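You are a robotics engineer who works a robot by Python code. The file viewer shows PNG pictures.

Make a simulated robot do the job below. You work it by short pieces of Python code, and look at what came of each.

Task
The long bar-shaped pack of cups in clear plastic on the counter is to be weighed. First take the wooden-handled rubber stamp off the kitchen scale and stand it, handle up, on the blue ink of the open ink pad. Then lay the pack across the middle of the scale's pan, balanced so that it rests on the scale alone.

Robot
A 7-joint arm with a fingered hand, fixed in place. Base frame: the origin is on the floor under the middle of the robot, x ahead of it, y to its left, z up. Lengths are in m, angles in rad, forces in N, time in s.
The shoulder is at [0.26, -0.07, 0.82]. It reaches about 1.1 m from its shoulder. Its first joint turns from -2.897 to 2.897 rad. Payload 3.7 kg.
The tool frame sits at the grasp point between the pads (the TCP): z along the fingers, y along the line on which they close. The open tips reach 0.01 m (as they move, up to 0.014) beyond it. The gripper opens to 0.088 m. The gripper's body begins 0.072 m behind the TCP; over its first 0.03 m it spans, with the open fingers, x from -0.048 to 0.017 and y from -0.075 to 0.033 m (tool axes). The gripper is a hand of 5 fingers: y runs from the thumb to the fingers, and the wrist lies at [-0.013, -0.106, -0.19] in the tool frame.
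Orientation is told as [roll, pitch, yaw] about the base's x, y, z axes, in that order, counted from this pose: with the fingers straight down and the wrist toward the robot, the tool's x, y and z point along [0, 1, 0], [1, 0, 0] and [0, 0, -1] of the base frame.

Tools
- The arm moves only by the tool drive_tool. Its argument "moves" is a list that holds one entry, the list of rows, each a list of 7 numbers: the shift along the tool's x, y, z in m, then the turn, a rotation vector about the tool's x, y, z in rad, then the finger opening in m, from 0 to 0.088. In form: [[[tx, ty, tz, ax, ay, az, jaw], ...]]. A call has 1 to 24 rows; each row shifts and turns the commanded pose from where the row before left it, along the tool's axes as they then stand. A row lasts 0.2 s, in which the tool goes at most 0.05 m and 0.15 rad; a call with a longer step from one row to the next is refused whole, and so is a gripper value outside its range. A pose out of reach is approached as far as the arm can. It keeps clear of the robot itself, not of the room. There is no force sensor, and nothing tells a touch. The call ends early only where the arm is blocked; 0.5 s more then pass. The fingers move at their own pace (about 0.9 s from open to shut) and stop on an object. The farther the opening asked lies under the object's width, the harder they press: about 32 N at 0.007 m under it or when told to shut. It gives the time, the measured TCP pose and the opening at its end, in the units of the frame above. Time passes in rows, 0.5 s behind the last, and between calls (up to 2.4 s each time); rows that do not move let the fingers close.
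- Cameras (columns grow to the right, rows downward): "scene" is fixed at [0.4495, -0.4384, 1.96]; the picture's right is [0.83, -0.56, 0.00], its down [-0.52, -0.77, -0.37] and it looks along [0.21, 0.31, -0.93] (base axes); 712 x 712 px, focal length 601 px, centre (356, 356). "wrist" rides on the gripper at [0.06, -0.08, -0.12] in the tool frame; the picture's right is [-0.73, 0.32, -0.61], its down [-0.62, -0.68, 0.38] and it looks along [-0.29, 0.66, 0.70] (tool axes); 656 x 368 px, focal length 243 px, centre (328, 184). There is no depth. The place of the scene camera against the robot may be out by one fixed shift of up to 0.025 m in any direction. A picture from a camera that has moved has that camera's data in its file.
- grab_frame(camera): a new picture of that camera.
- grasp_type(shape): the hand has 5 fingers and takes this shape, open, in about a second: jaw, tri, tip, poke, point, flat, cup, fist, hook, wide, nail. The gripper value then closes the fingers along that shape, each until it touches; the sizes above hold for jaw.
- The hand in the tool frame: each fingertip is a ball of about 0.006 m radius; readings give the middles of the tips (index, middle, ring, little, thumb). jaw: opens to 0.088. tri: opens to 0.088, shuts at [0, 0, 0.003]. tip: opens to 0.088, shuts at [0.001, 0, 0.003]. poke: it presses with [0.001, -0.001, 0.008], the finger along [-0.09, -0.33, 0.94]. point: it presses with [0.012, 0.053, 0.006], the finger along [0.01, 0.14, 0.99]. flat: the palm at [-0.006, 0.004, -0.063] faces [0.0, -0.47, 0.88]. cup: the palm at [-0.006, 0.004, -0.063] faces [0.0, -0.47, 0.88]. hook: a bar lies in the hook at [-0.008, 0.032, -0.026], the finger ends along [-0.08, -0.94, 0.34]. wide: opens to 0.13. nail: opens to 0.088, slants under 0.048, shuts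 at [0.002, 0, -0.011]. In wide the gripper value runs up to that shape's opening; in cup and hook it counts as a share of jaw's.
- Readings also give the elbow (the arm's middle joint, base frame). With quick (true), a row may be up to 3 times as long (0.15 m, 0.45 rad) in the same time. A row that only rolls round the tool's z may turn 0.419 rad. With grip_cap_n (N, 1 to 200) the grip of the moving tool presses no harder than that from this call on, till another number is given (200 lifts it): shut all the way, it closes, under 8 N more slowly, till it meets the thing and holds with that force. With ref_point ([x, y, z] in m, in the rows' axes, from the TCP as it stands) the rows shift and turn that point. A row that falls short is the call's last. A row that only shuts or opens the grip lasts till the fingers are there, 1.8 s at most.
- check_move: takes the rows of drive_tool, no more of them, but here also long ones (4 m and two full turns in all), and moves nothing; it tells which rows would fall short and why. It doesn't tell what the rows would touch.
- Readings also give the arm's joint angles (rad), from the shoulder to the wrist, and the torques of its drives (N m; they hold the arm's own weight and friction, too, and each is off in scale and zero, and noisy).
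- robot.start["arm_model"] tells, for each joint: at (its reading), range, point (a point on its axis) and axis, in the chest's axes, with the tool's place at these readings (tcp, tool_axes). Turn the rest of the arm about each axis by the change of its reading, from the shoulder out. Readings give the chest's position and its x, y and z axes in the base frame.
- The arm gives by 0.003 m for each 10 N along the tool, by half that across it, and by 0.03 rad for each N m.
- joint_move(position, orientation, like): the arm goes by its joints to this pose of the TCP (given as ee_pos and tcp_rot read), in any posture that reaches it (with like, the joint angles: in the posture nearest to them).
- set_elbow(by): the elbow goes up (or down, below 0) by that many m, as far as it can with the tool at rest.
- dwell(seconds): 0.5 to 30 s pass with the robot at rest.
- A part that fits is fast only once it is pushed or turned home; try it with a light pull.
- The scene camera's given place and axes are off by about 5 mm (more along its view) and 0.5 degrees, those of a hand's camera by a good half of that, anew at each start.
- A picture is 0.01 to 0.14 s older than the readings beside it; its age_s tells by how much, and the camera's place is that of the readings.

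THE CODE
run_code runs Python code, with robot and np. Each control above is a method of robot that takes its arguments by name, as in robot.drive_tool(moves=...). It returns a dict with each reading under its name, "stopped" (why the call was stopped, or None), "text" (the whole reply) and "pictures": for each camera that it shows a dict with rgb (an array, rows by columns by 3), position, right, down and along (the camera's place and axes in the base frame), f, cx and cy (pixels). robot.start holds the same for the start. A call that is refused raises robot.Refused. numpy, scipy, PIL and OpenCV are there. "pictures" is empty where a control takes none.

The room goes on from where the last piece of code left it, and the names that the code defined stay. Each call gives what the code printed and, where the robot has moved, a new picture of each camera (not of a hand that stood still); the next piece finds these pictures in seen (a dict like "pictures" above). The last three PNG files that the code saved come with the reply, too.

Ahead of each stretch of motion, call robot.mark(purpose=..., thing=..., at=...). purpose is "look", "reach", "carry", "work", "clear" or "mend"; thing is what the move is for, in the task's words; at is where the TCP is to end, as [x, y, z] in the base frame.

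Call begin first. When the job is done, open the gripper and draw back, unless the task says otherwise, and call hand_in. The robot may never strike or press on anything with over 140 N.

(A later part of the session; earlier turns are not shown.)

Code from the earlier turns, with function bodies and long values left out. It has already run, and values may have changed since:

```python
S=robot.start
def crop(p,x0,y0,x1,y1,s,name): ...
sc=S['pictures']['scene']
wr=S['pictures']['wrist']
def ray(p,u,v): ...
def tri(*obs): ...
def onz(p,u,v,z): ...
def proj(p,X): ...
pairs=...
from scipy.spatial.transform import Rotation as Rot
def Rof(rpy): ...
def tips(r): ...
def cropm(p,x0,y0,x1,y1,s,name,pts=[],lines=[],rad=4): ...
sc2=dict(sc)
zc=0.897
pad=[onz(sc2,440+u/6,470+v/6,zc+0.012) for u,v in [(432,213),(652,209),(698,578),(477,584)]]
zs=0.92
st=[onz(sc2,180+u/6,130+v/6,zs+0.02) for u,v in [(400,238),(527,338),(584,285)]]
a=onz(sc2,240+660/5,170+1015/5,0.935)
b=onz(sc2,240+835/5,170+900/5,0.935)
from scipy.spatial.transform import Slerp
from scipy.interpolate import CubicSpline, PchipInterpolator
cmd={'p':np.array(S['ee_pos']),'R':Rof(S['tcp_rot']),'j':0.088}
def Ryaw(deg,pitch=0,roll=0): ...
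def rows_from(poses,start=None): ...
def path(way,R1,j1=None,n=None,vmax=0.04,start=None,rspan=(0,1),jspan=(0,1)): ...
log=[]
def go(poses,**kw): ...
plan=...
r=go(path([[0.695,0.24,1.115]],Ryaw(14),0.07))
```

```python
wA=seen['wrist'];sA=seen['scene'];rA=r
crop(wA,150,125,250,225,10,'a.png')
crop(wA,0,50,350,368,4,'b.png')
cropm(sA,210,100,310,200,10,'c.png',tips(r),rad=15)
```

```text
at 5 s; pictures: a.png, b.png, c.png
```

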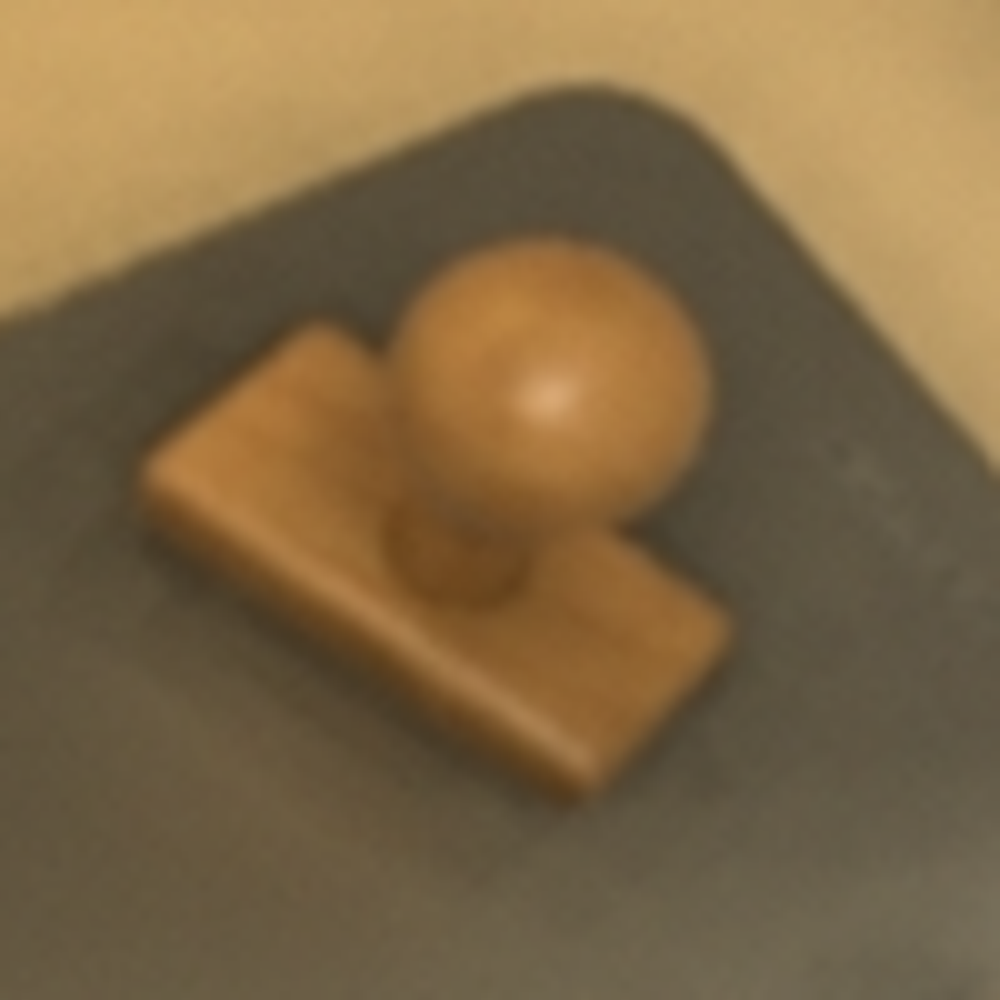

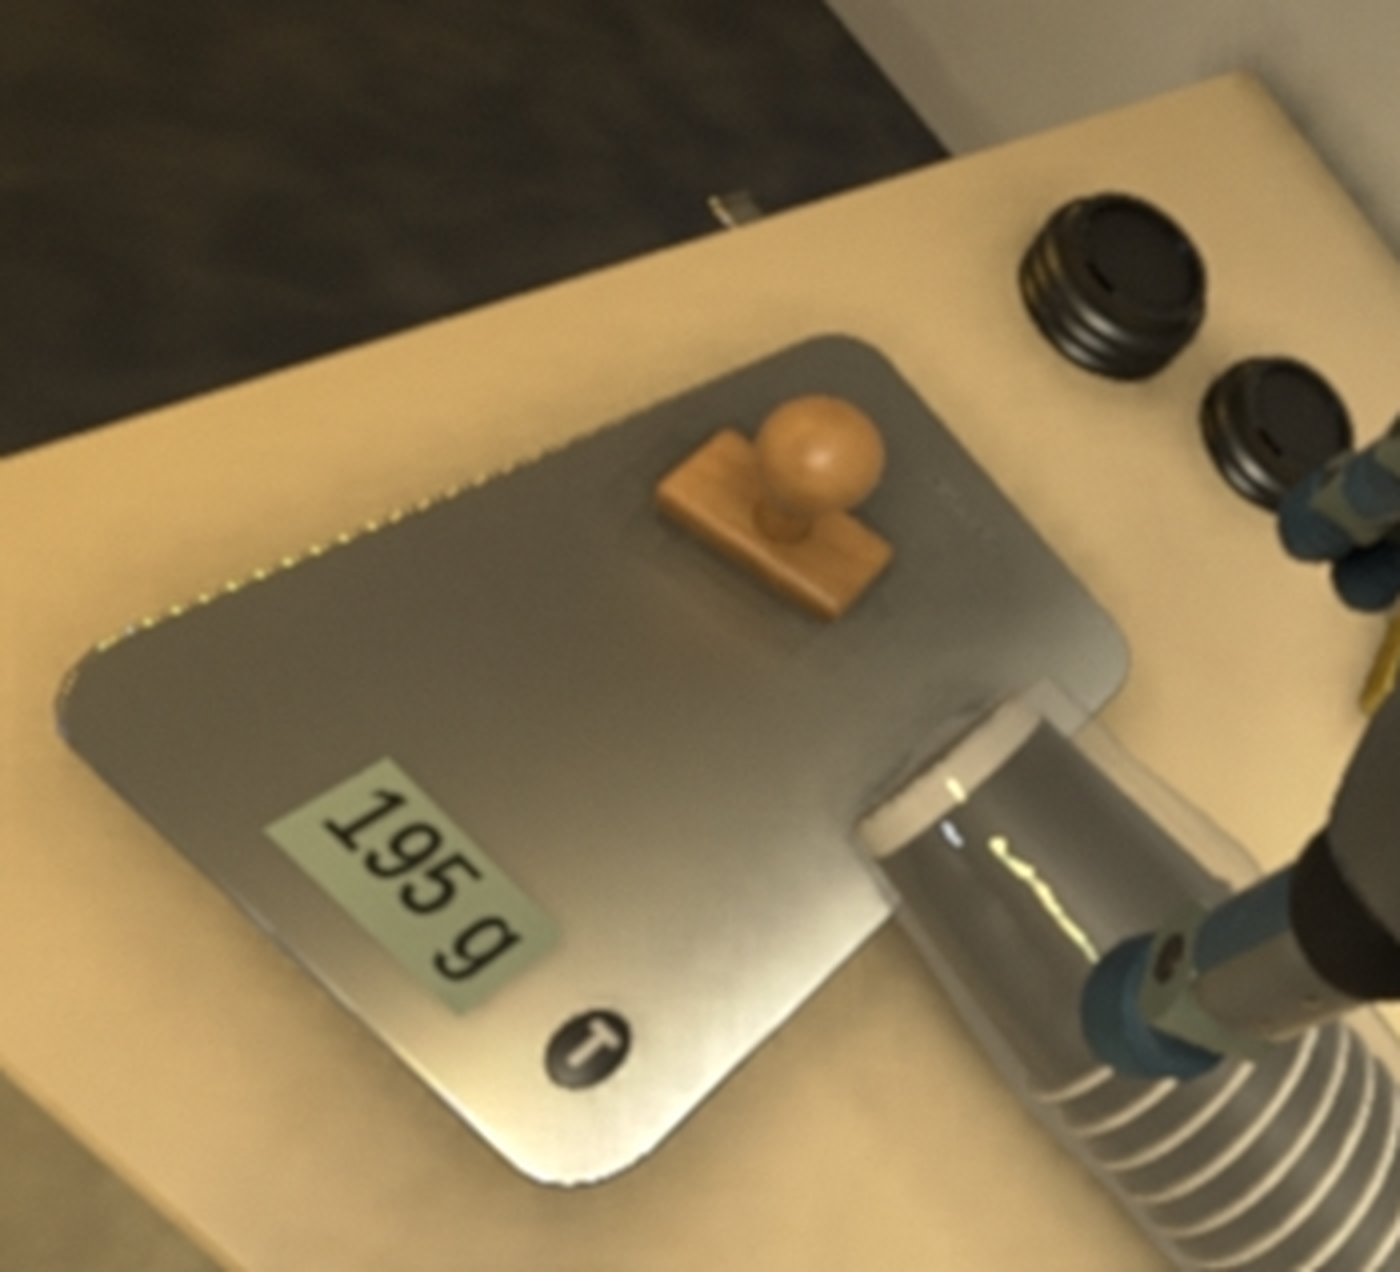

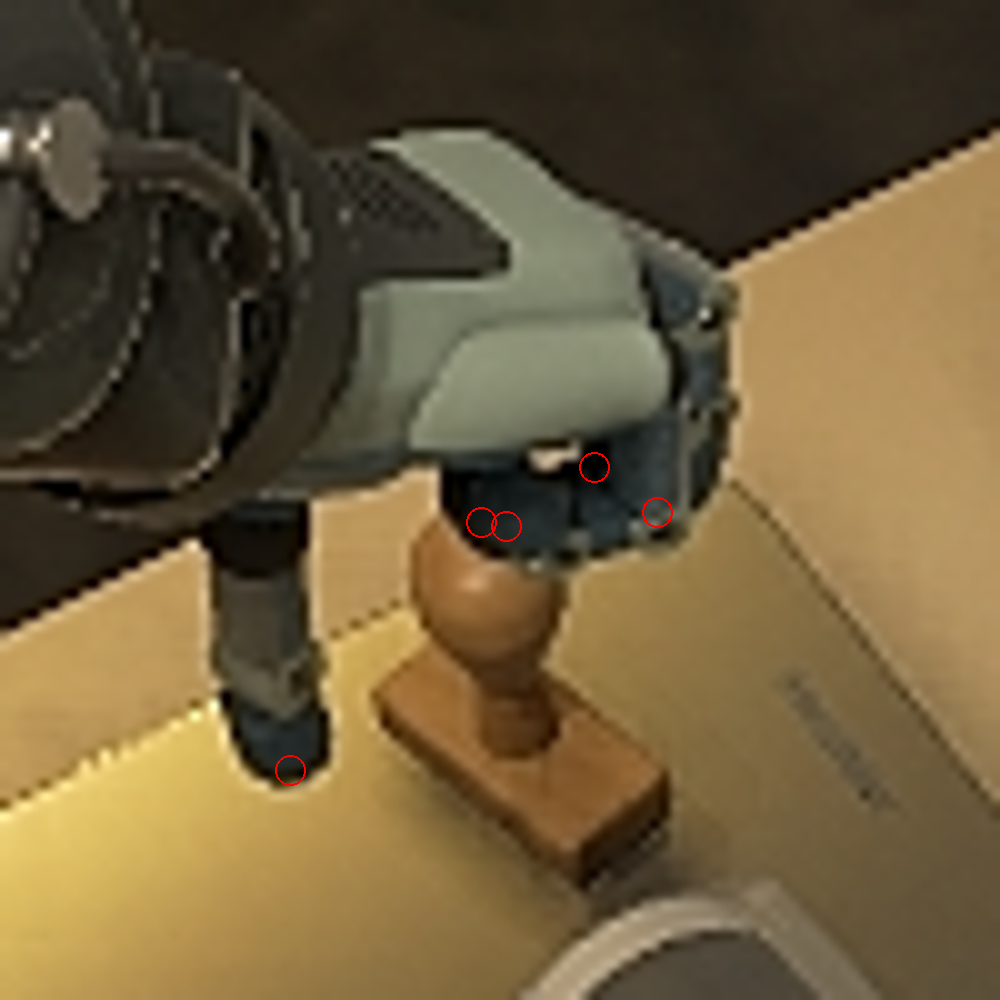

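```python
from scipy.optimize import least_squares
views={'sc':(sc,None),'w0':(wr,S),'wA':(wA,rA)}
obs={}
for k,(a,b) in pairs.items(): obs[k]={'sc':a,'w0':b}
obs['stain']['wA']=(387,311)
obs['ball']={'sc':(235+332/14,140+255/14),'wA':(150+552/10,125+388/10)}
obs['s1']={'sc':(235+170/14,140+415/14),'wA':(150+143/10,125+470/10)}
obs['s2']={'sc':(235+447/14,140+640/14),'wA':(150+597/10,125+785/10)}
obs['s3']={'sc':(235+585/14,140+520/14),'wA':(150+735/10,125+625/10)}
obs['T']={'sc':(180+325/6,130+610/6),'wA':(588/4,50+1048/4)}
obs['d1']={'sc':(180+228/6,130+425/6),'wA':(388/4,50+756/4)}
obs['d2']={'sc':(180+318/6,130+545/6),'wA':(565/4,50+938/4)}
obs['d3']={'sc':(180+262/6,130+577/6),'wA':(462/4,50+1015/4)}
obs['d4']={'sc':(180+178/6,130+452/6),'wA':(263/4,50+828/4)}
obs['cBL']={'sc':(400.5,68),'wA':(1240/4,50+68/4)}
planes={'counter':['cardTL','cardBL','cardTR','stain','cBL'],'pan':['T','d1','d2','d3','d4'],'sp':['spongeTop','spongeR','spongeB','spongeL'],'st':['s1','s2','s3']}
known=[('sc',tips(S)[3],(270+73.5,330+55),1.5),('sc',tips(rA)[4],(238,174),1.5),
       ('w0',tips(S)[1],(240+538/5,120+338/5),2),('w0',tips(S)[0],(240+472/5,120+277/5),2)]
def adj(p,x,wrist):
    q=dict(p);B=np.array([p['right'],p['down'],p['along']]).T
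    B2=B@Rot.from_rotvec(x[3:6]).as_matrix()
    q['position']=p['position']+(B@x[:3]);q['right'],q['down'],q['along']=B2.T
    return q
def BA():
    global xs,xw,PT,PZ
    names=list(obs);pl=list(planes)
    X0=[tri(*[(views[v][0],*uv) for v,uv in obs[n].items()])[0] for n in names]
    z0=[np.mean([X0[names.index(n)][2] for n in planes[p]]) for p in pl]
    def res(x):
        cams={v:adj(p,x[:6] if r is None else x[6:12],r is not None) for v,(p,r) in views.items()}
        z=x[12:12+len(pl)];X=x[12+len(pl):].reshape(-1,3)
        o=[x[:3]/0.012,x[3:6]/0.007,x[6:9]/0.0025,x[9:12]/0.005]
        for i,n in enumerate(names):
            for v,uv in obs[n].items(): o.append((proj(cams[v],X[i])-uv)/0.7)
        for j,p in enumerate(pl):
            o.append(np.array([(X[names.index(n)][2]-z[j])/0.0007 for n in planes[p]]))
        for v,P,uv,sg in known:o.append((proj(cams[v],P)-uv)/sg)
        return np.concatenate(o)
    so=least_squares(res,np.r_[np.zeros(12),z0,np.ravel(X0)],loss='soft_l1',x_scale=0.01)
    x=so.x;xs,xw=x[:6],x[6:12];PZ=dict(zip(pl,x[12:12+len(pl)]));PT=dict(zip(names,x[12+len(pl):].reshape(-1,3)))
    sd=np.sqrt(np.diag(np.linalg.inv(so.jac.T@so.jac)))
    print('cost',so.cost,len(so.fun),'xs',xs,'xw',xw);print(PZ,sd[12:12+len(pl)])
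    for i,n in enumerate(names):print(n,PT[n],sd[12+len(pl):].reshape(-1,3)[i])
BA()
def C(p): return adj(p,xs if p['rgb'].shape[0]==712 else xw,None)
```

```text
cost 10.38203090984711 119 xs [-0.0018  0.0022  0.0006 -0.0044 -0.0004 -0.0037] xw [ 0.0005  0.001  -0.      0.0011  0.0015  0.0034]
{'counter': np.float64(0.8968236603801882), 'pan': np.float64(0.9191245204196985), 'sp': np.float64(0.9282276178634294), 'st': np.float64(0.934374636917511)} [0.0033 0.0033 0.0043 0.0034]
cardTL [ 0.6816 -0.2243  0.8969] [0.0026 0.0021 0.0033]
cardBL [ 0.6048 -0.2295  0.8968] [0.0024 0.0019 0.0033]
cardTR [ 0.6903 -0.352   0.8968] [0.0028 0.0024 0.0033]
lidBL [ 0.6269 -0.5179  0.9016] [0.0028 0.0035 0.0048]
padBR [ 0.7492 -0.5962  0.9081] [0.0035 0.0041 0.0052]
stain [ 0.8554 -0.0276  0.8969] [0.0026 0.0023 0.0032]
spongeTop [0.959  0.16   0.9283] [0.0037 0.0031 0.0043]
spongeR [0.9767 0.0708 0.9282] [0.0038 0.0027 0.0043]
spongeB [0.9154 0.0582 0.9282] [0.0035 0.0025 0.0043]
spongeL [0.8972 0.1455 0.9283] [0.0033 0.0029 0.0043]
ball [0.7373 0.3469 0.9806] [0.0027 0.0018 0.0042]
s1 [0.7167 0.3729 0.9343] [0.0023 0.0017 0.0035]
s2 [0.7307 0.3145 0.9344] [0.0024 0.0015 0.0034]
s3 [0.7581 0.3215 0.9344] [0.0025 0.0015 0.0034]
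T [0.6213 0.2648 0.9192] [0.0019 0.0014 0.0033]
d1 [0.6336 0.349  0.9191] [0.002  0.0017 0.0033]
d2 [0.6328 0.289  0.9192] [0.0019 0.0015 0.0033]
d3 [0.6102 0.2895 0.919 ] [0.0019 0.0015 0.0033]
d4 [0.6099 0.3492 0.9191] [0.0019 0.0017 0.0033]
cBL [1.1714 0.4571 0.8966] [0.0046 0.0038 0.0033]
at 5 s; pictures: none, as the robot has not moved
```

```python
r=go(path([[0.728,0.333,1.075],[0.7355,0.346,1.025]],Ryaw(13.5),0.07,vmax=0.035))
wB=seen['wrist'];rB=r
cropm(C(wB),200,130,400,330,5,'a.png',[PT[k] for k in ('ball','s1','s2','s3')])
```

```text
time: 6.9
ee_pos: [0.7366, 0.3477, 1.0253]
tcp_rot: [0.002, 0.003, 0.24]
finger_gap: 0.0701
shape: tri
fingertips: [[0.0075, 0.04, 0.0025], [-0.0075, 0.0407, 0.0028], [-0.0216, -0.0062, -0.0458], [-0.0301, -0.0073, -0.0527], [-0.0005, -0.0414, 0.0026]]
joint angles: [-0.314, 0.199, 0.564, 1.63, -0.606, 0.869, 0.887]
joint torques: [-0.48, -18.82, 1.77, -10.63, -0.42, -0.39, 0.01]
elbow: [0.3741, -0.0117, 1.2696]
joints allow a turn about the tool's z of: [1.745, -2.793]
chest position: [0.2607, 0.0001, 0.8182]
chest axes: [[1.0, 0.0, -0.001], [-0.0001, 1.0, -0.0002], [0.001, 0.0002, 1.0]]
cmd [0.7355 0.346  1.025 ] err [0.0011 0.0017 0.0003] [0.0012 0.0034 0.0044]
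at 7 s; pictures: scene, wrist, a.png
```

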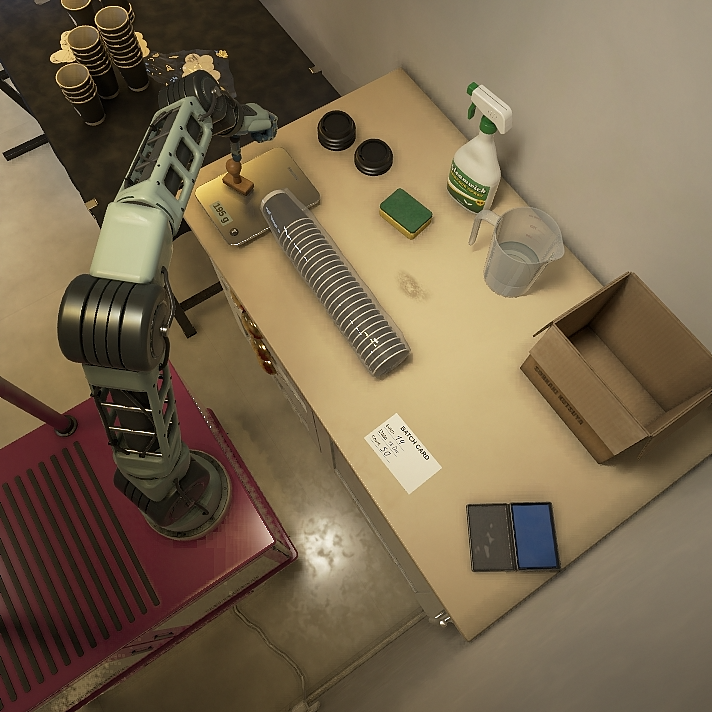

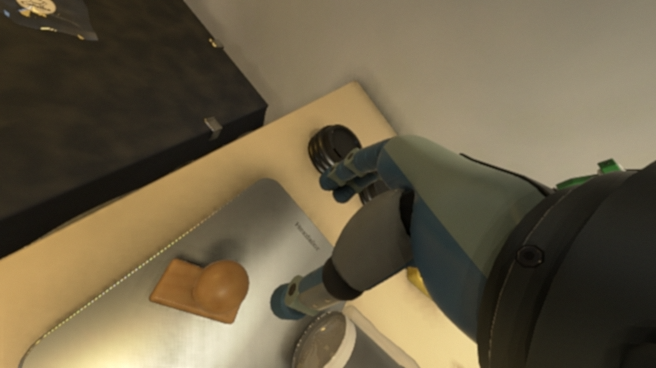

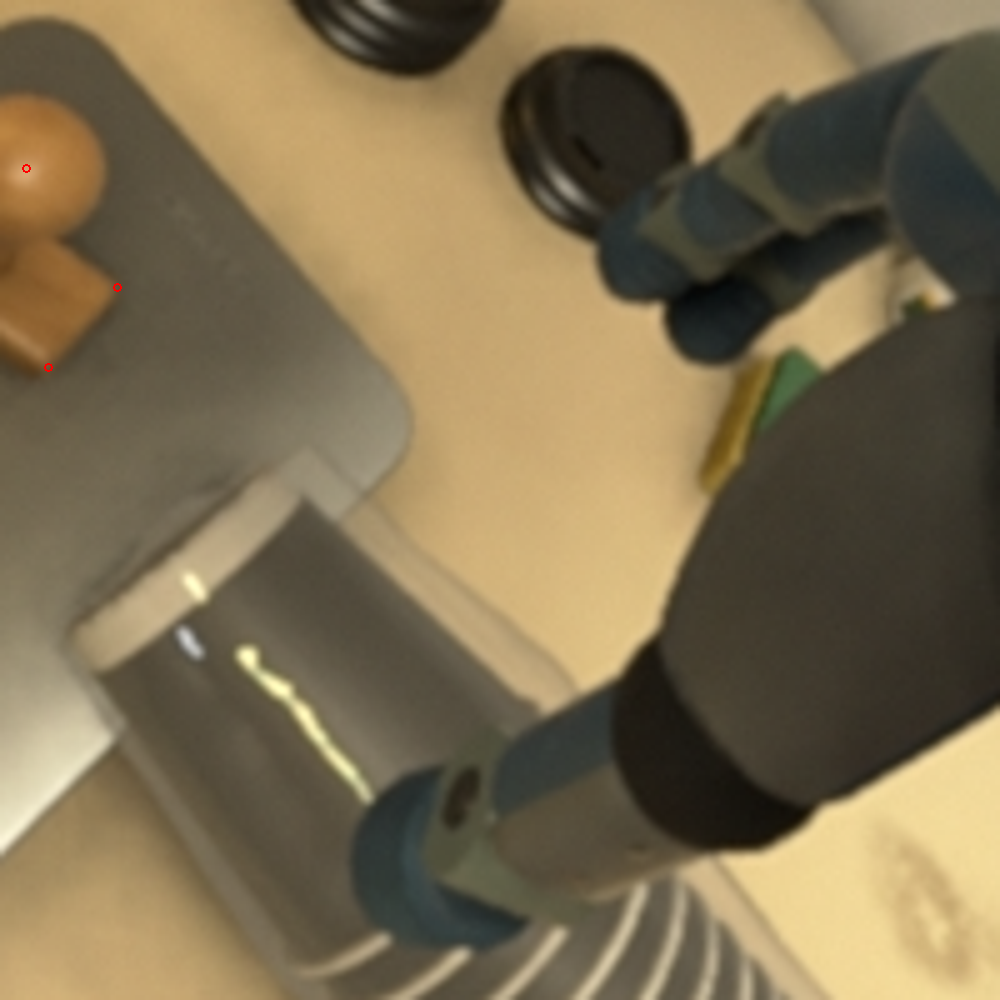

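```python
wB=seen['wrist'];sB=seen['scene']
print({k:v for k,v in wB.items() if k!='rgb'})
g=robot.grab_frame(camera='wrist');wB2=g['pictures']['wrist']
g=robot.grab_frame(camera='scene');sB2=g['pictures']['scene']
print(np.abs(wB2['rgb'][240:340,140:260].astype(int)-wB['rgb'][240:340,140:260]).mean(),g.get('time'))
crop(wB2,140,235,260,345,9,'a.png')
crop(sB2,210,140,270,215,14,'b.png')
crop(wB2,0,60,420,368,3,'c.png')
```

```text
{'position': array([0.6446, 0.3862, 1.1463]), 'right': array([ 0.4895, -0.6289,  0.6041]), 'down': array([-0.515 , -0.7675, -0.3818]), 'along': array([ 0.7037, -0.1243, -0.6995]), 'f': 243.0, 'cx': 328.0, 'cy': 184.0, 'age_s': 0.039}
15.932722222222223 None
at 7 s; pictures: a.png, b.png, c.png
```

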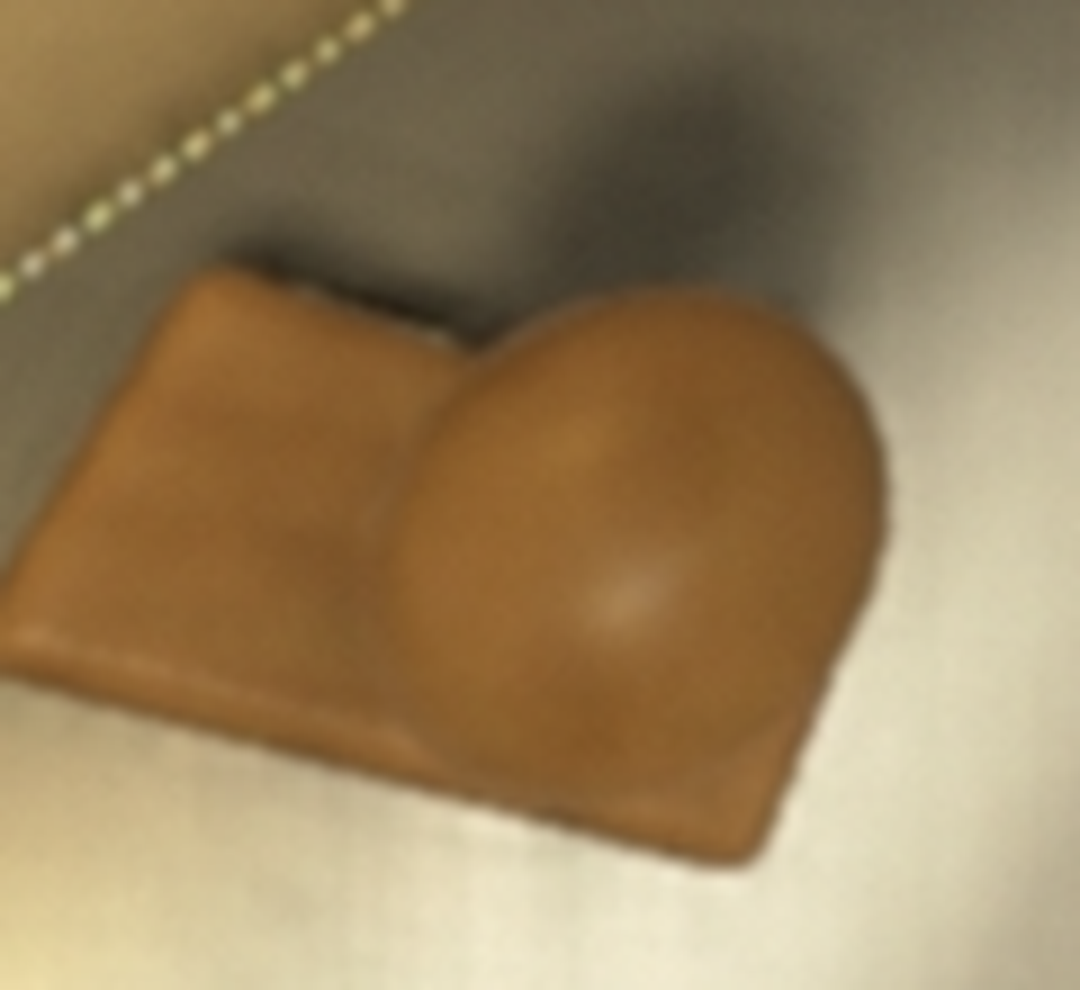

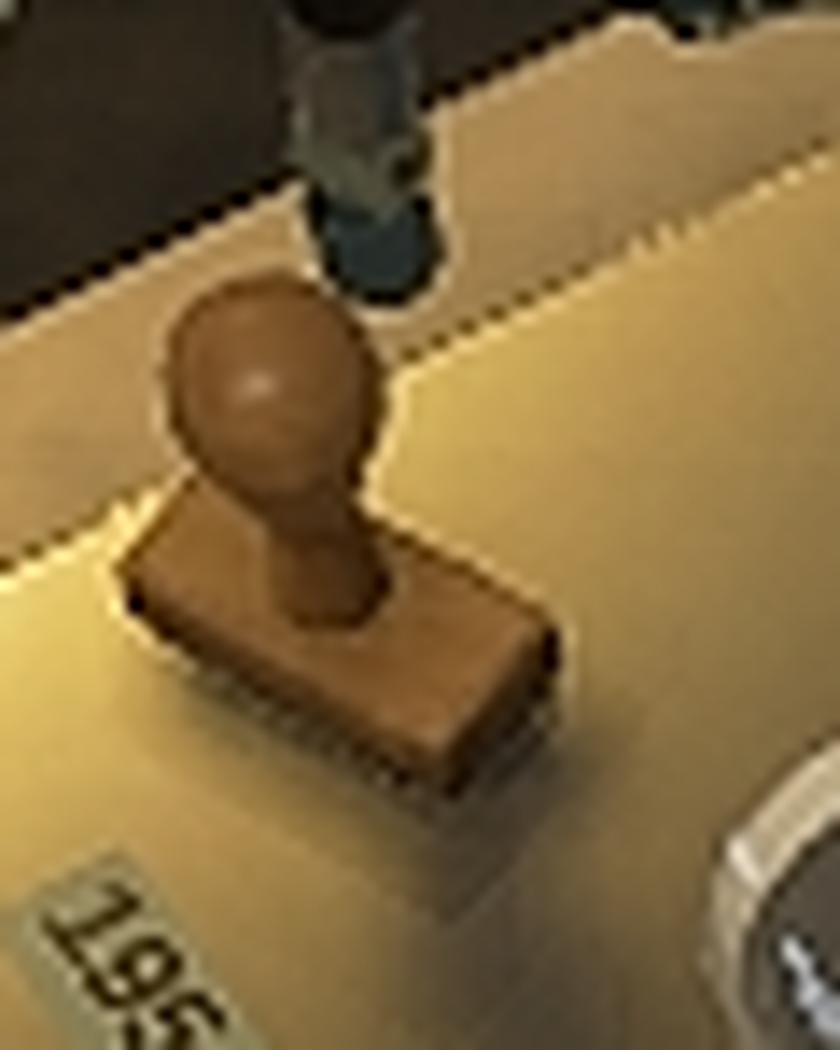

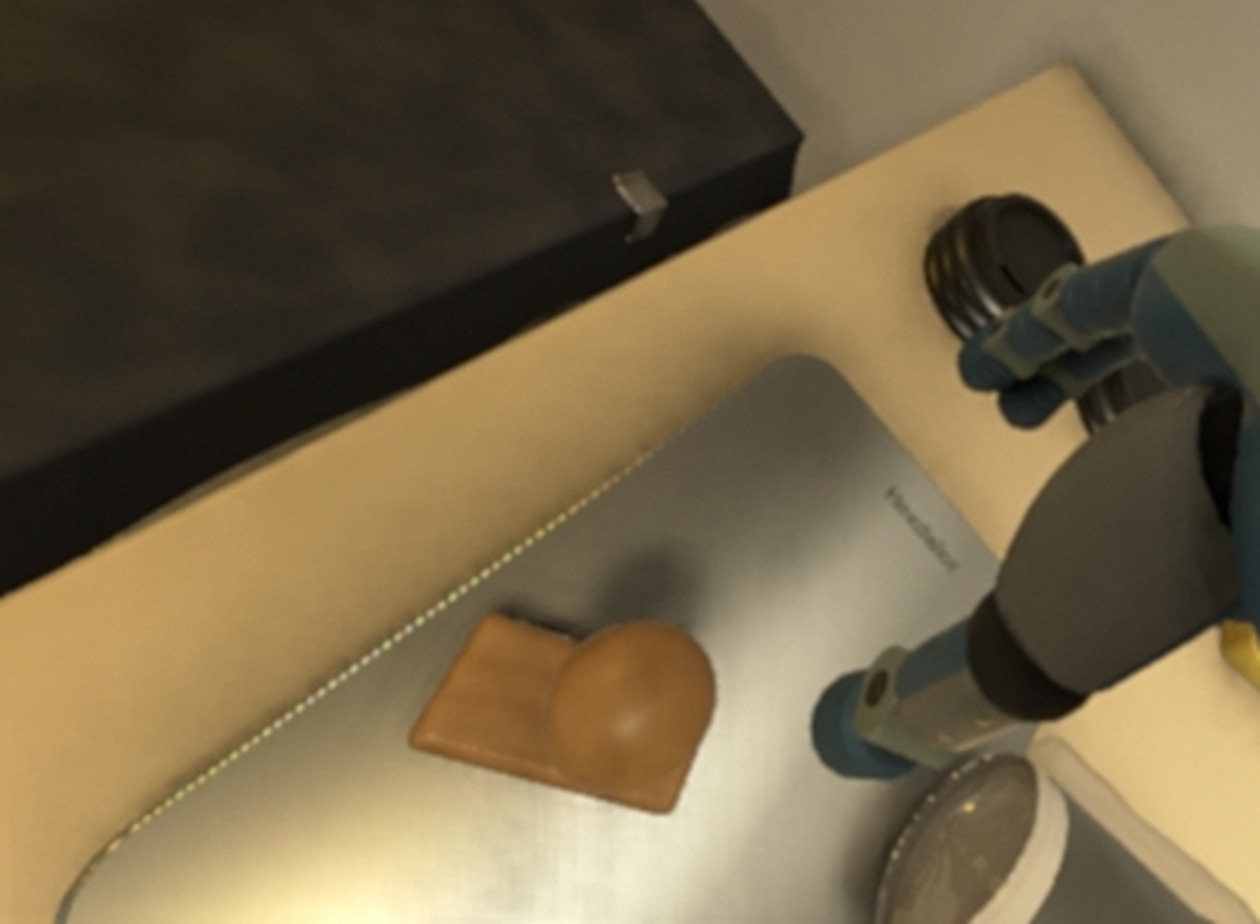

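```python
def orange(p,box):
    x0,y0,x1,y1=box;im=p['rgb'][y0:y1,x0:x1].astype(float)
    m=(im[...,0]>1.28*im[...,1])&(im[...,0]>2.2*im[...,2])&(im[...,0]>90)
    ys,xs_=np.nonzero(m);return xs_.mean()+x0,ys.mean()+y0,m.sum()
print(orange(wB,(100,230,270,368)),orange(wB2,(100,230,270,368)))
for i in range(3):
    g=robot.grab_frame(camera='wrist');w=g['pictures']['wrist'];print(g['text'],orange(w,(100,230,270,368)))
wB3=w
sB3=robot.grab_frame(camera='scene')['pictures']['scene']
crop(wB3,110,235,260,345,8,'a.png')
crop(sB3,205,140,265,215,14,'b.png')
```

```text
(np.float64(202.34489937543373), np.float64(288.51098773999536), np.int64(4323)) (np.float64(190.99513919575784), np.float64(295.6425099425541), np.int64(4526))
taken (np.float64(190.96554009277668), np.float64(295.6485531256903), np.int64(4527))
taken (np.float64(190.9781505186493), np.float64(295.6462149635842), np.int64(4531))
taken (np.float64(190.98498564804592), np.float64(295.7410024287922), np.int64(4529))
at 7 s; pictures: a.png, b.png
```

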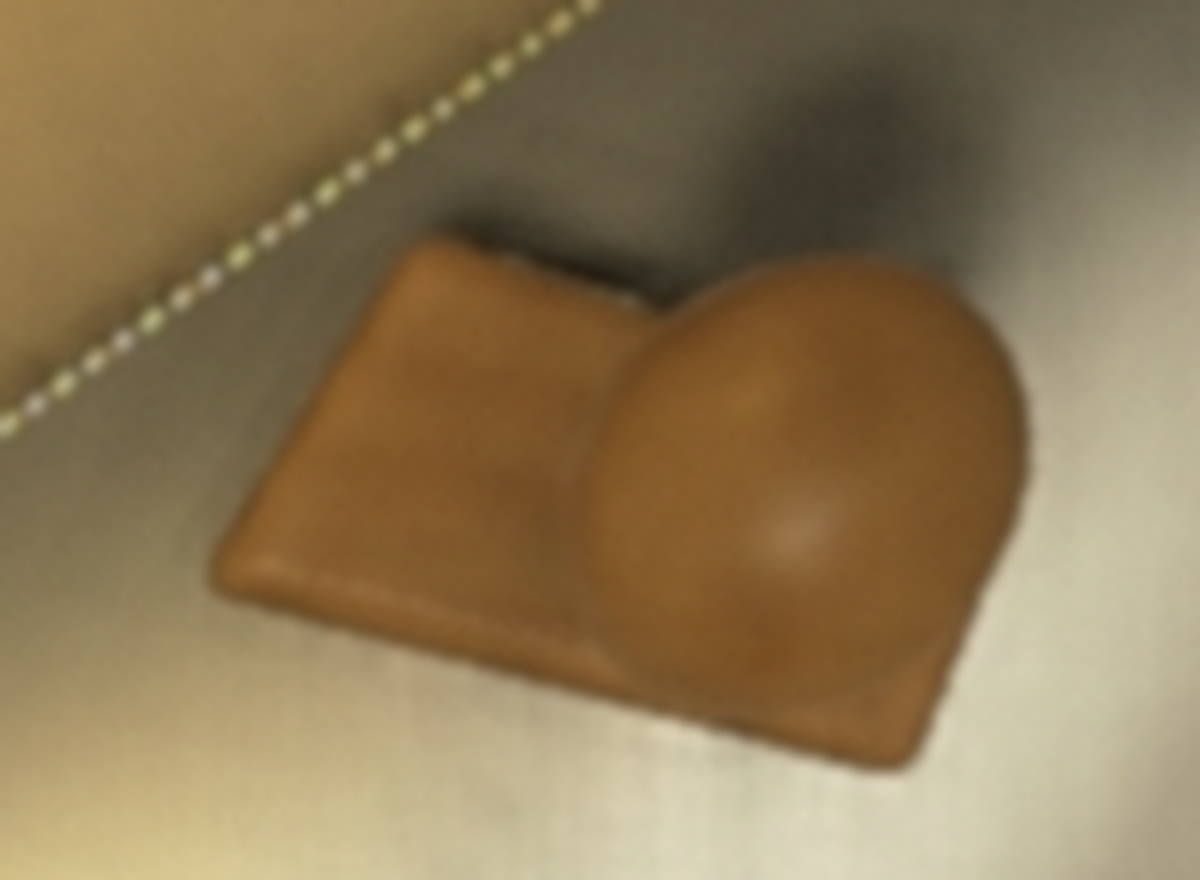

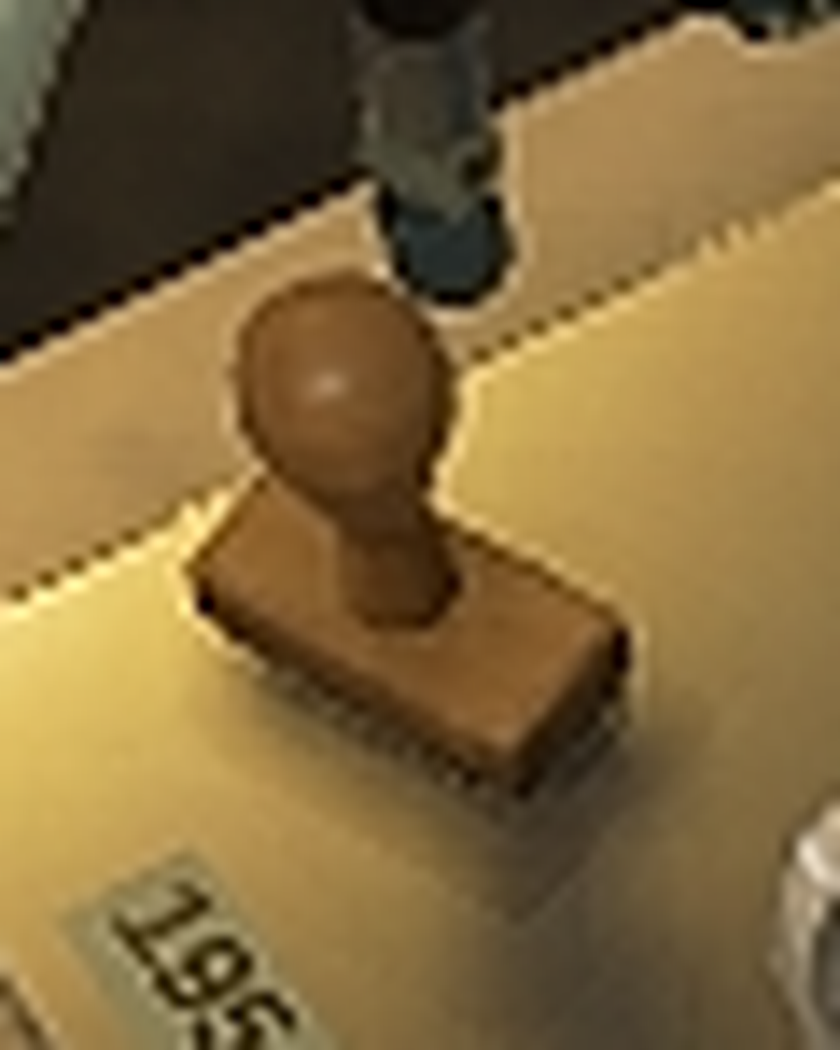

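```python
views['wB']=(wB3,rB)
obs['ball2']={'sc':(205+345/14,140+385/14),'wB':(110+812/8,235+478/8)}
obs['t1']={'sc':(205+185/14,140+570/14),'wB':(110+208/8,235+565/8)}
obs['t2']={'sc':(205+508/14,140+760/14),'wB':(110+912/8,235+762/8)}
obs['t4']={'wB':(110+418/8,235+228/8)}
del obs['t4']
obs['cBL']['wB']=(1068/3,60+60/3)
planes['st']+=['t1','t2'];planes['ball']=['ball','ball2']
BA()
t4=onz(C(wB3),110+418/8,235+228/8,PZ['st']);print(t4,(t4+PT['t2'])/2,np.degrees(np.arctan2(*(PT['t1']-PT['t2'])[[1,0]])))
t3=onz(C(sB3),205+630/14,140+620/14,PZ['st']);print(t3,(t3+PT['t1'])/2)
```

```text
cost 11.720328532198433 137 xs [-0.002   0.0017  0.0011 -0.0051 -0.0001 -0.0026] xw [0.0004 0.0008 0.     0.0001 0.0019 0.0032]
{'counter': np.float64(0.8971684379372215), 'pan': np.float64(0.9185628936115452), 'sp': np.float64(0.9276734268377909), 'st': np.float64(0.9316853702956568), 'ball': np.float64(0.9790645525627709)} [0.0029 0.0032 0.0041 0.003  0.003 ]
cardTL [ 0.6813 -0.2246  0.8972] [0.0024 0.002  0.003 ]
cardBL [ 0.6046 -0.2297  0.8971] [0.0022 0.0019 0.003 ]
cardTR [ 0.6898 -0.3522  0.8972] [0.0025 0.0023 0.003 ]
lidBL [ 0.6263 -0.5179  0.9022] [0.0026 0.0033 0.0046]
padBR [ 0.7485 -0.5963  0.9086] [0.0032 0.004  0.0049]
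stain [ 0.8552 -0.0279  0.8972] [0.0025 0.0022 0.0029]
spongeTop [0.9592 0.1595 0.9277] [0.0036 0.0029 0.0041]
spongeR [0.9768 0.0703 0.9276] [0.0038 0.0025 0.0041]
spongeB [0.9156 0.0577 0.9277] [0.0035 0.0024 0.0041]
spongeL [0.8974 0.1451 0.9277] [0.0033 0.0027 0.0041]
ball [0.7381 0.3472 0.9791] [0.0023 0.0015 0.003 ]
s1 [0.7177 0.3737 0.9317] [0.0022 0.0016 0.0031]
s2 [0.7318 0.3148 0.9318] [0.0023 0.0014 0.003 ]
s3 [0.7594 0.3218 0.9318] [0.0024 0.0015 0.003 ]
T [0.6214 0.2646 0.9186] [0.0019 0.0014 0.0033]
d1 [0.6337 0.349  0.9185] [0.0019 0.0016 0.0033]
d2 [0.633  0.2888 0.9186] [0.0019 0.0014 0.0033]
d3 [0.6103 0.2894 0.9185] [0.0018 0.0014 0.0033]
d4 [0.61   0.3492 0.9186] [0.0018 0.0016 0.0033]
cBL [1.1712 0.4551 0.897 ] [0.004  0.0023 0.0029]
ball2 [0.6785 0.3605 0.9791] [0.0018 0.0012 0.0029]
t1 [0.6542 0.3836 0.9316] [0.0017 0.0012 0.003 ]
t2 [0.678  0.328  0.9316] [0.0018 0.0013 0.003 ]
[0.6799 0.3946 0.9317] [0.679  0.3613 0.9316] 113.18465701740266
[0.7041 0.3384 0.9317] [0.6791 0.361  0.9316]
at 7 s; pictures: none, as the robot has not moved
```

```python
robot.mark(purpose="reach",thing="wooden-handled rubber stamp",at=[0.679,0.361,0.979])
r=go(path([[0.679,0.3605,1.02]],Ryaw(23),0.07,n=4))
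```

```text
time: 8.2
ee_pos: [0.6797, 0.3611, 1.0225]
tcp_rot: [0.0, -0.001, 0.401]
finger_gap: 0.0701
shape: tri
fingertips: [[0.0075, 0.04, 0.0025], [-0.0075, 0.0407, 0.0028], [-0.0216, -0.0062, -0.0458], [-0.0301, -0.0073, -0.0527], [-0.0005, -0.0414, 0.0026]]
joint angles: [-0.307, 0.12, 0.611, 1.735, -0.522, 0.784, 0.768]
joint torques: [-0.62, -15.44, 1.72, -10.73, -0.4, -0.35, 0.05]
elbow: [0.3407, -0.0195, 1.2778]
joints allow a turn about the tool's z of: [1.92, -2.793]
chest position: [0.2607, -0.0, 0.8182]
chest axes: [[1.0, 0.0, -0.0009], [0.0, 1.0, -0.0002], [0.0009, 0.0002, 1.0]]
cmd [0.679  0.3605 1.02  ] err [0.0007 0.0006 0.0025] [ 0.0004 -0.0009 -0.0004]
at 8 s; pictures: scene, wrist
```

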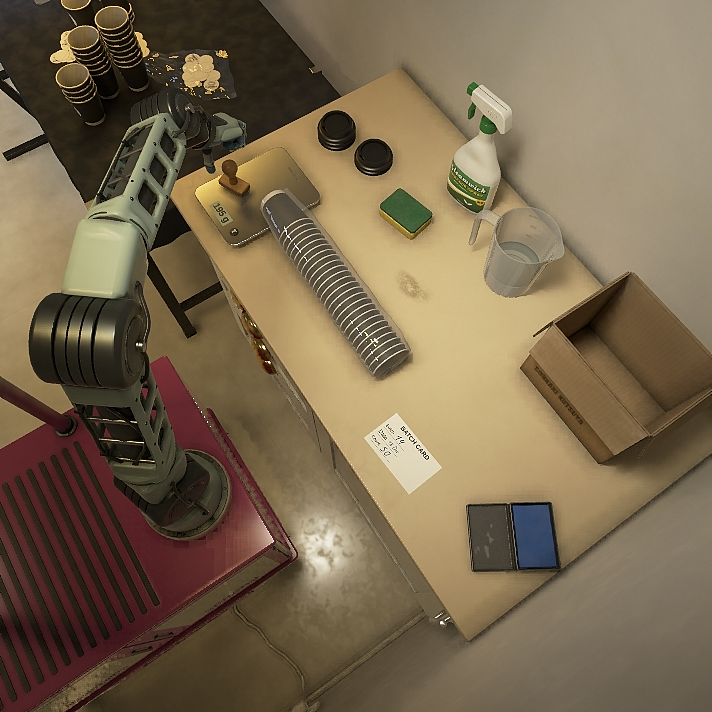

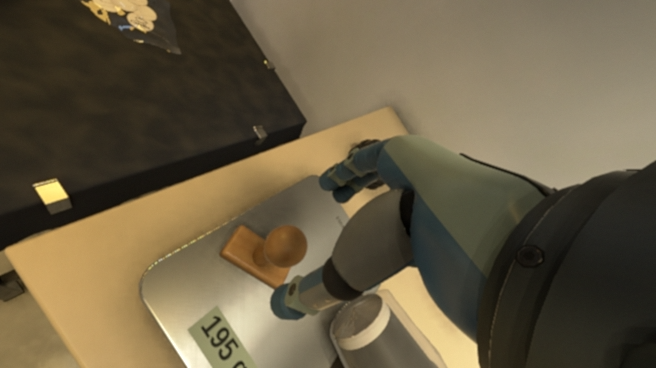

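```python
wC=robot.grab_frame(camera='wrist')['pictures']['wrist'];rC=r
cropm(C(wC),205,205,325,305,9,'a.png',[PT[k] for k in ('ball2','t1','t2')]+[t4,t3])
cropm(C(wC),0,90,460,368,3,'b.png',[PT[k] for k in ('d1','d4','cBL')])
```

```text
at 8 s; pictures: a.png, b.png
```

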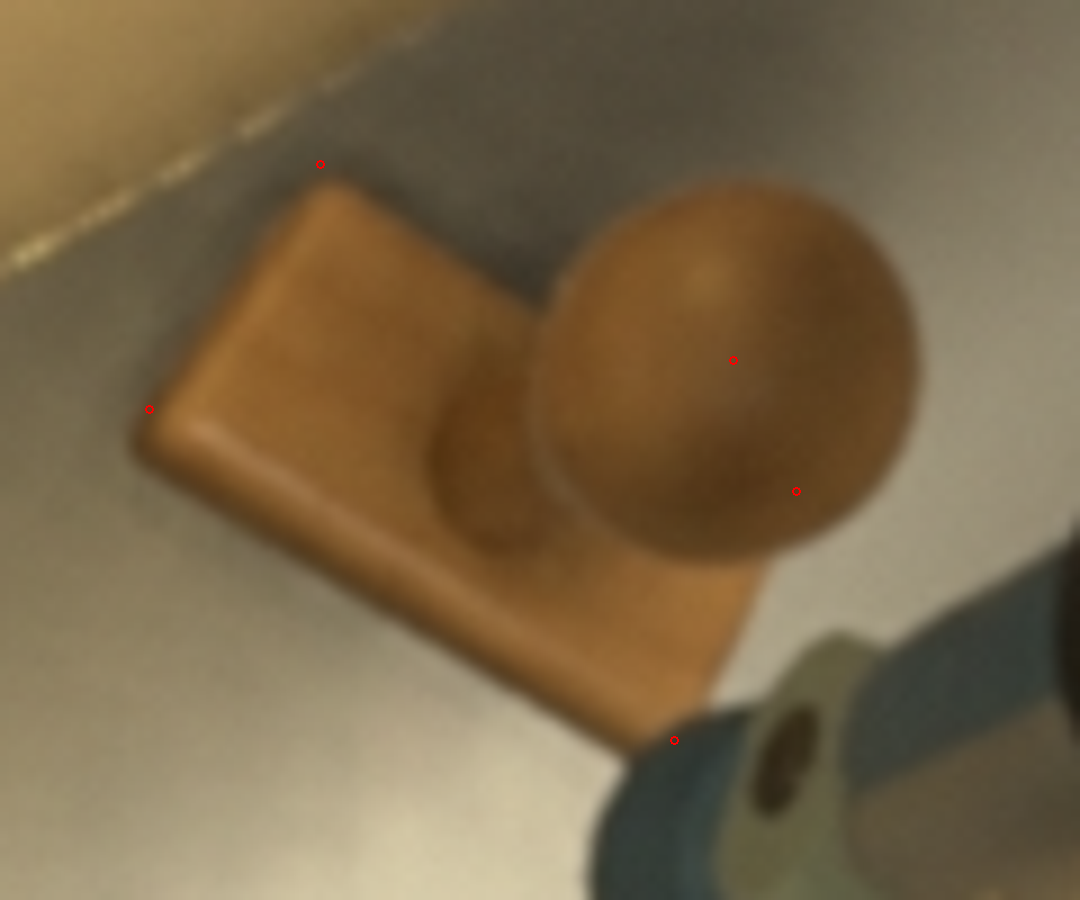

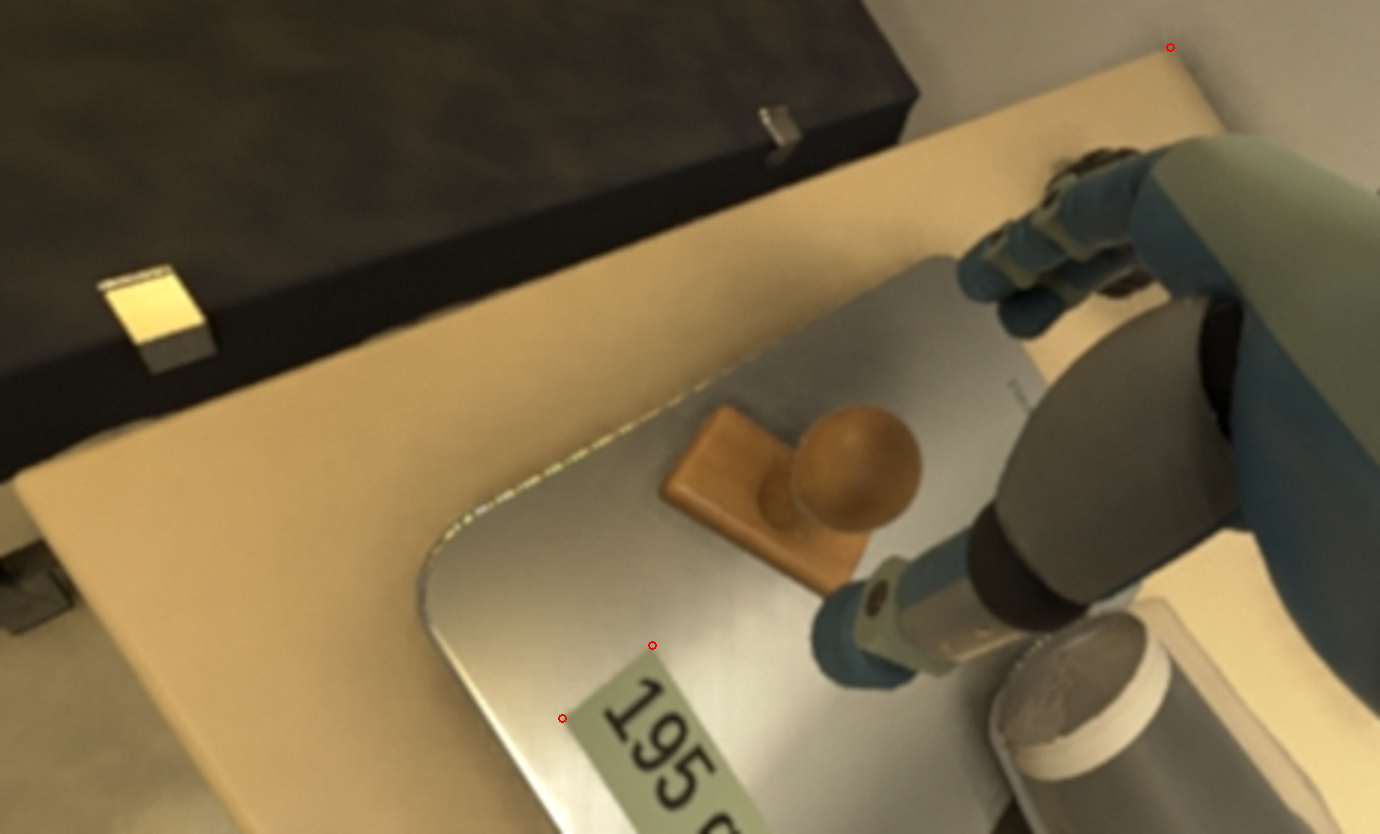

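```python
views['wC']=(wC,rC)
obs['ball2']['wC']=(205+727/9,205+368/9)
obs['t1']['wC']=(205+140/9,205+428/9)
obs['t4']={'wB':(110+418/8,235+228/8),'wC':(205+325/9,205+172/9)}
obs['d1']['wC']=(652/3,90+648/3);obs['d4']['wC']=(563/3,90+720/3)
obs['cBL']['wC']=(1170/3,90+48/3)
obs['cFL']={'sc':(165,187),'wC':(12/3,90+476/3)}
planes['counter']+=['cFL'];planes['st']+=['t4']
BA()
c=C(wC);d=(PT['ball2']-c['position'])@c['along'];print('ball dia',385/9/243*d*0.96)
```

```text
cost 14.558025921211156 157 xs [-0.0025  0.0018  0.0013 -0.0054  0.0017 -0.0032] xw [ 0.0006  0.0008  0.0012 -0.      0.0026  0.0016]
{'counter': np.float64(0.8960300732360875), 'pan': np.float64(0.9175018687959584), 'sp': np.float64(0.9255033178005578), 'st': np.float64(0.9296938972677943), 'ball': np.float64(0.9770139650224929)} [0.0028 0.0024 0.0037 0.0023 0.0023]
cardTL [ 0.6826 -0.2255  0.8961] [0.0023 0.0019 0.0029]
cardBL [ 0.6058 -0.2308  0.896 ] [0.002  0.0017 0.0029]
cardTR [ 0.6912 -0.3534  0.8961] [0.0024 0.0022 0.0029]
lidBL [ 0.6275 -0.519   0.9019] [0.0024 0.0033 0.0045]
padBR [ 0.7499 -0.5975  0.9083] [0.0031 0.0039 0.0049]
stain [ 0.8567 -0.0287  0.8962] [0.0023 0.002  0.0028]
spongeTop [0.9613 0.1596 0.9255] [0.0035 0.0026 0.0037]
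spongeR [0.979  0.0702 0.9255] [0.0036 0.0023 0.0037]
spongeB [0.9176 0.0576 0.9255] [0.0033 0.0022 0.0037]
spongeL [0.8993 0.1451 0.9255] [0.0031 0.0024 0.0037]
ball [0.7397 0.3471 0.977 ] [0.002  0.0014 0.0023]
s1 [0.7191 0.3735 0.9297] [0.0019 0.0014 0.0024]
s2 [0.7333 0.3144 0.9298] [0.002  0.0014 0.0024]
s3 [0.761  0.3215 0.9298] [0.002  0.0014 0.0024]
T [0.6225 0.2639 0.9175] [0.0017 0.0012 0.0024]
d1 [0.6346 0.3482 0.9175] [0.0017 0.0011 0.0024]
d2 [0.634  0.2881 0.9175] [0.0017 0.0012 0.0024]
d3 [0.6113 0.2887 0.9174] [0.0017 0.0012 0.0024]
d4 [0.611  0.3485 0.9176] [0.0017 0.0011 0.0024]
cBL [1.1729 0.4551 0.8959] [0.0041 0.002  0.0028]
ball2 [0.6797 0.3599 0.977 ] [0.0016 0.001  0.0022]
t1 [0.655  0.3828 0.9294] [0.0016 0.0011 0.0023]
t2 [0.6793 0.3271 0.9296] [0.0016 0.0011 0.0023]
t4 [0.6812 0.394  0.9298] [0.0017 0.0011 0.0024]
cFL [0.5602 0.4587 0.896 ] [0.0016 0.0014 0.0029]
ball dia 0.03108987017579263
at 8 s; pictures: none, as the robot has not moved
```

```python
ps=path([[0.6792,0.3595,0.9762]],Ryaw(23),0.06,n=4)
ps+=[(ps[-1][0],ps[-1][1],0.06),(ps[-1][0],ps[-1][1],0.0)]
r=go(ps,grip_cap_n=12)
```

```text
time: 11.2
ee_pos: [0.68, 0.361, 0.9763]
tcp_rot: [-0.001, 0.0, 0.401]
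finger_gap: 0.0217
shape: tri
fingertips: [[0.0062, 0.0144, 0.0032], [-0.0078, 0.0149, 0.0031], [-0.0216, -0.0057, -0.0475], [-0.0313, -0.0073, -0.0525], [0.0002, -0.0205, 0.0026]]
joint angles: [-0.328, 0.143, 0.592, 1.817, -0.593, 0.698, 0.853]
joint torques: [-0.27, -16.21, 1.64, -10.13, -0.36, -0.5, 0.07]
elbow: [0.3476, -0.0122, 1.276]
joints allow a turn about the tool's z of: [2.269, -3.142]
chest position: [0.2607, 0.0001, 0.8182]
chest axes: [[1.0, 0.0, -0.001], [0.0, 1.0, -0.0002], [0.001, 0.0002, 1.0]]
cmd [0.6792 0.3595 0.9762] err [0.0008 0.0015 0.0001] [-0.0009 -0.0004 -0.0004]
at 11 s; pictures: scene, wrist
```

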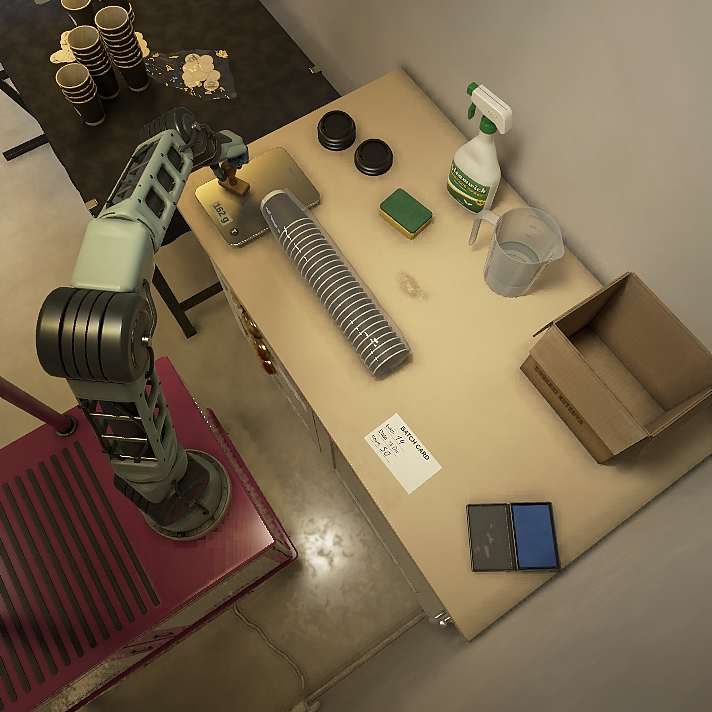

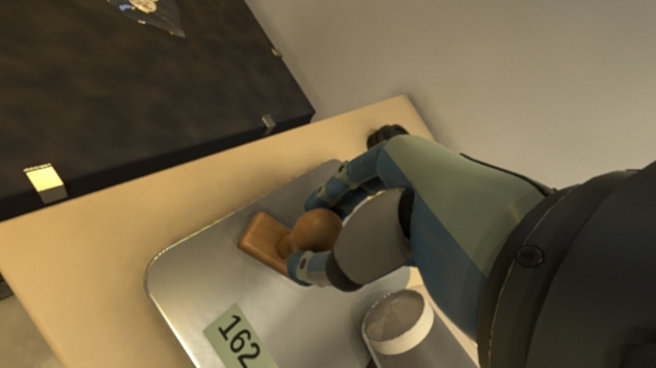

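```python
wD=robot.grab_frame(camera='wrist')['pictures']['wrist'];sD=robot.grab_frame(camera='scene')['pictures']['scene'];rD=r
cropm(C(wD),225,180,365,300,8,'a.png',[PT[k] for k in ('ball2','t1','t2','t4')]+list(tips(r)[[0,1,4]]))
cropm(C(sD),205,135,265,215,12,'b.png',[PT[k] for k in ('ball2','t1','t2','t4')])
zc=PZ['counter']
for zz in (0.008,0.012):
    pad=np.array([onz(C(sc),440+u/6,470+v/6,zc+zz) for u,v in [(432,213),(652,209),(698,578),(477,584)]]);print(pad,pad.mean(0),np.degrees(np.arctan2(*(pad[1]+pad[0]-pad[2]-pad[3])[[1,0]])))
print(onz(C(sc),470,641,zc),onz(C(sc),712,452,zc))
for uv in [(520,368),(533,335),(601,463),(650,437)]: print('box',onz(C(sc),*uv,zc),onz(C(sc),*uv,zc+0.15))
crop(sc,490,490,580,590,11,'c.png')
```

```text
[[ 0.7501 -0.4723  0.904 ]
 [ 0.8032 -0.5066  0.904 ]
 [ 0.7484 -0.5901  0.904 ]
 [ 0.6966 -0.5573  0.904 ]] [ 0.7496 -0.5316  0.904 ] 57.27447406229258
[[ 0.7489 -0.4722  0.908 ]
 [ 0.8019 -0.5063  0.908 ]
 [ 0.7473 -0.5896  0.908 ]
 [ 0.6957 -0.5569  0.908 ]] [ 0.7484 -0.5312  0.908 ] 57.2744740622926
[ 0.5613 -0.6004  0.896 ] [ 1.11   -0.5991  0.896 ]
box [ 0.9265 -0.2834  0.896 ] [ 0.8588 -0.3052  1.046 ]
box [ 0.9909 -0.2447  0.896 ] [ 0.914 -0.272  1.046]
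box [ 0.931  -0.5032  0.896 ] [ 0.8627 -0.494   1.046 ]
box [ 1.0369 -0.5172  0.896 ] [ 0.9536 -0.506   1.046 ]
at 11 s; pictures: a.png, b.png, c.png
```

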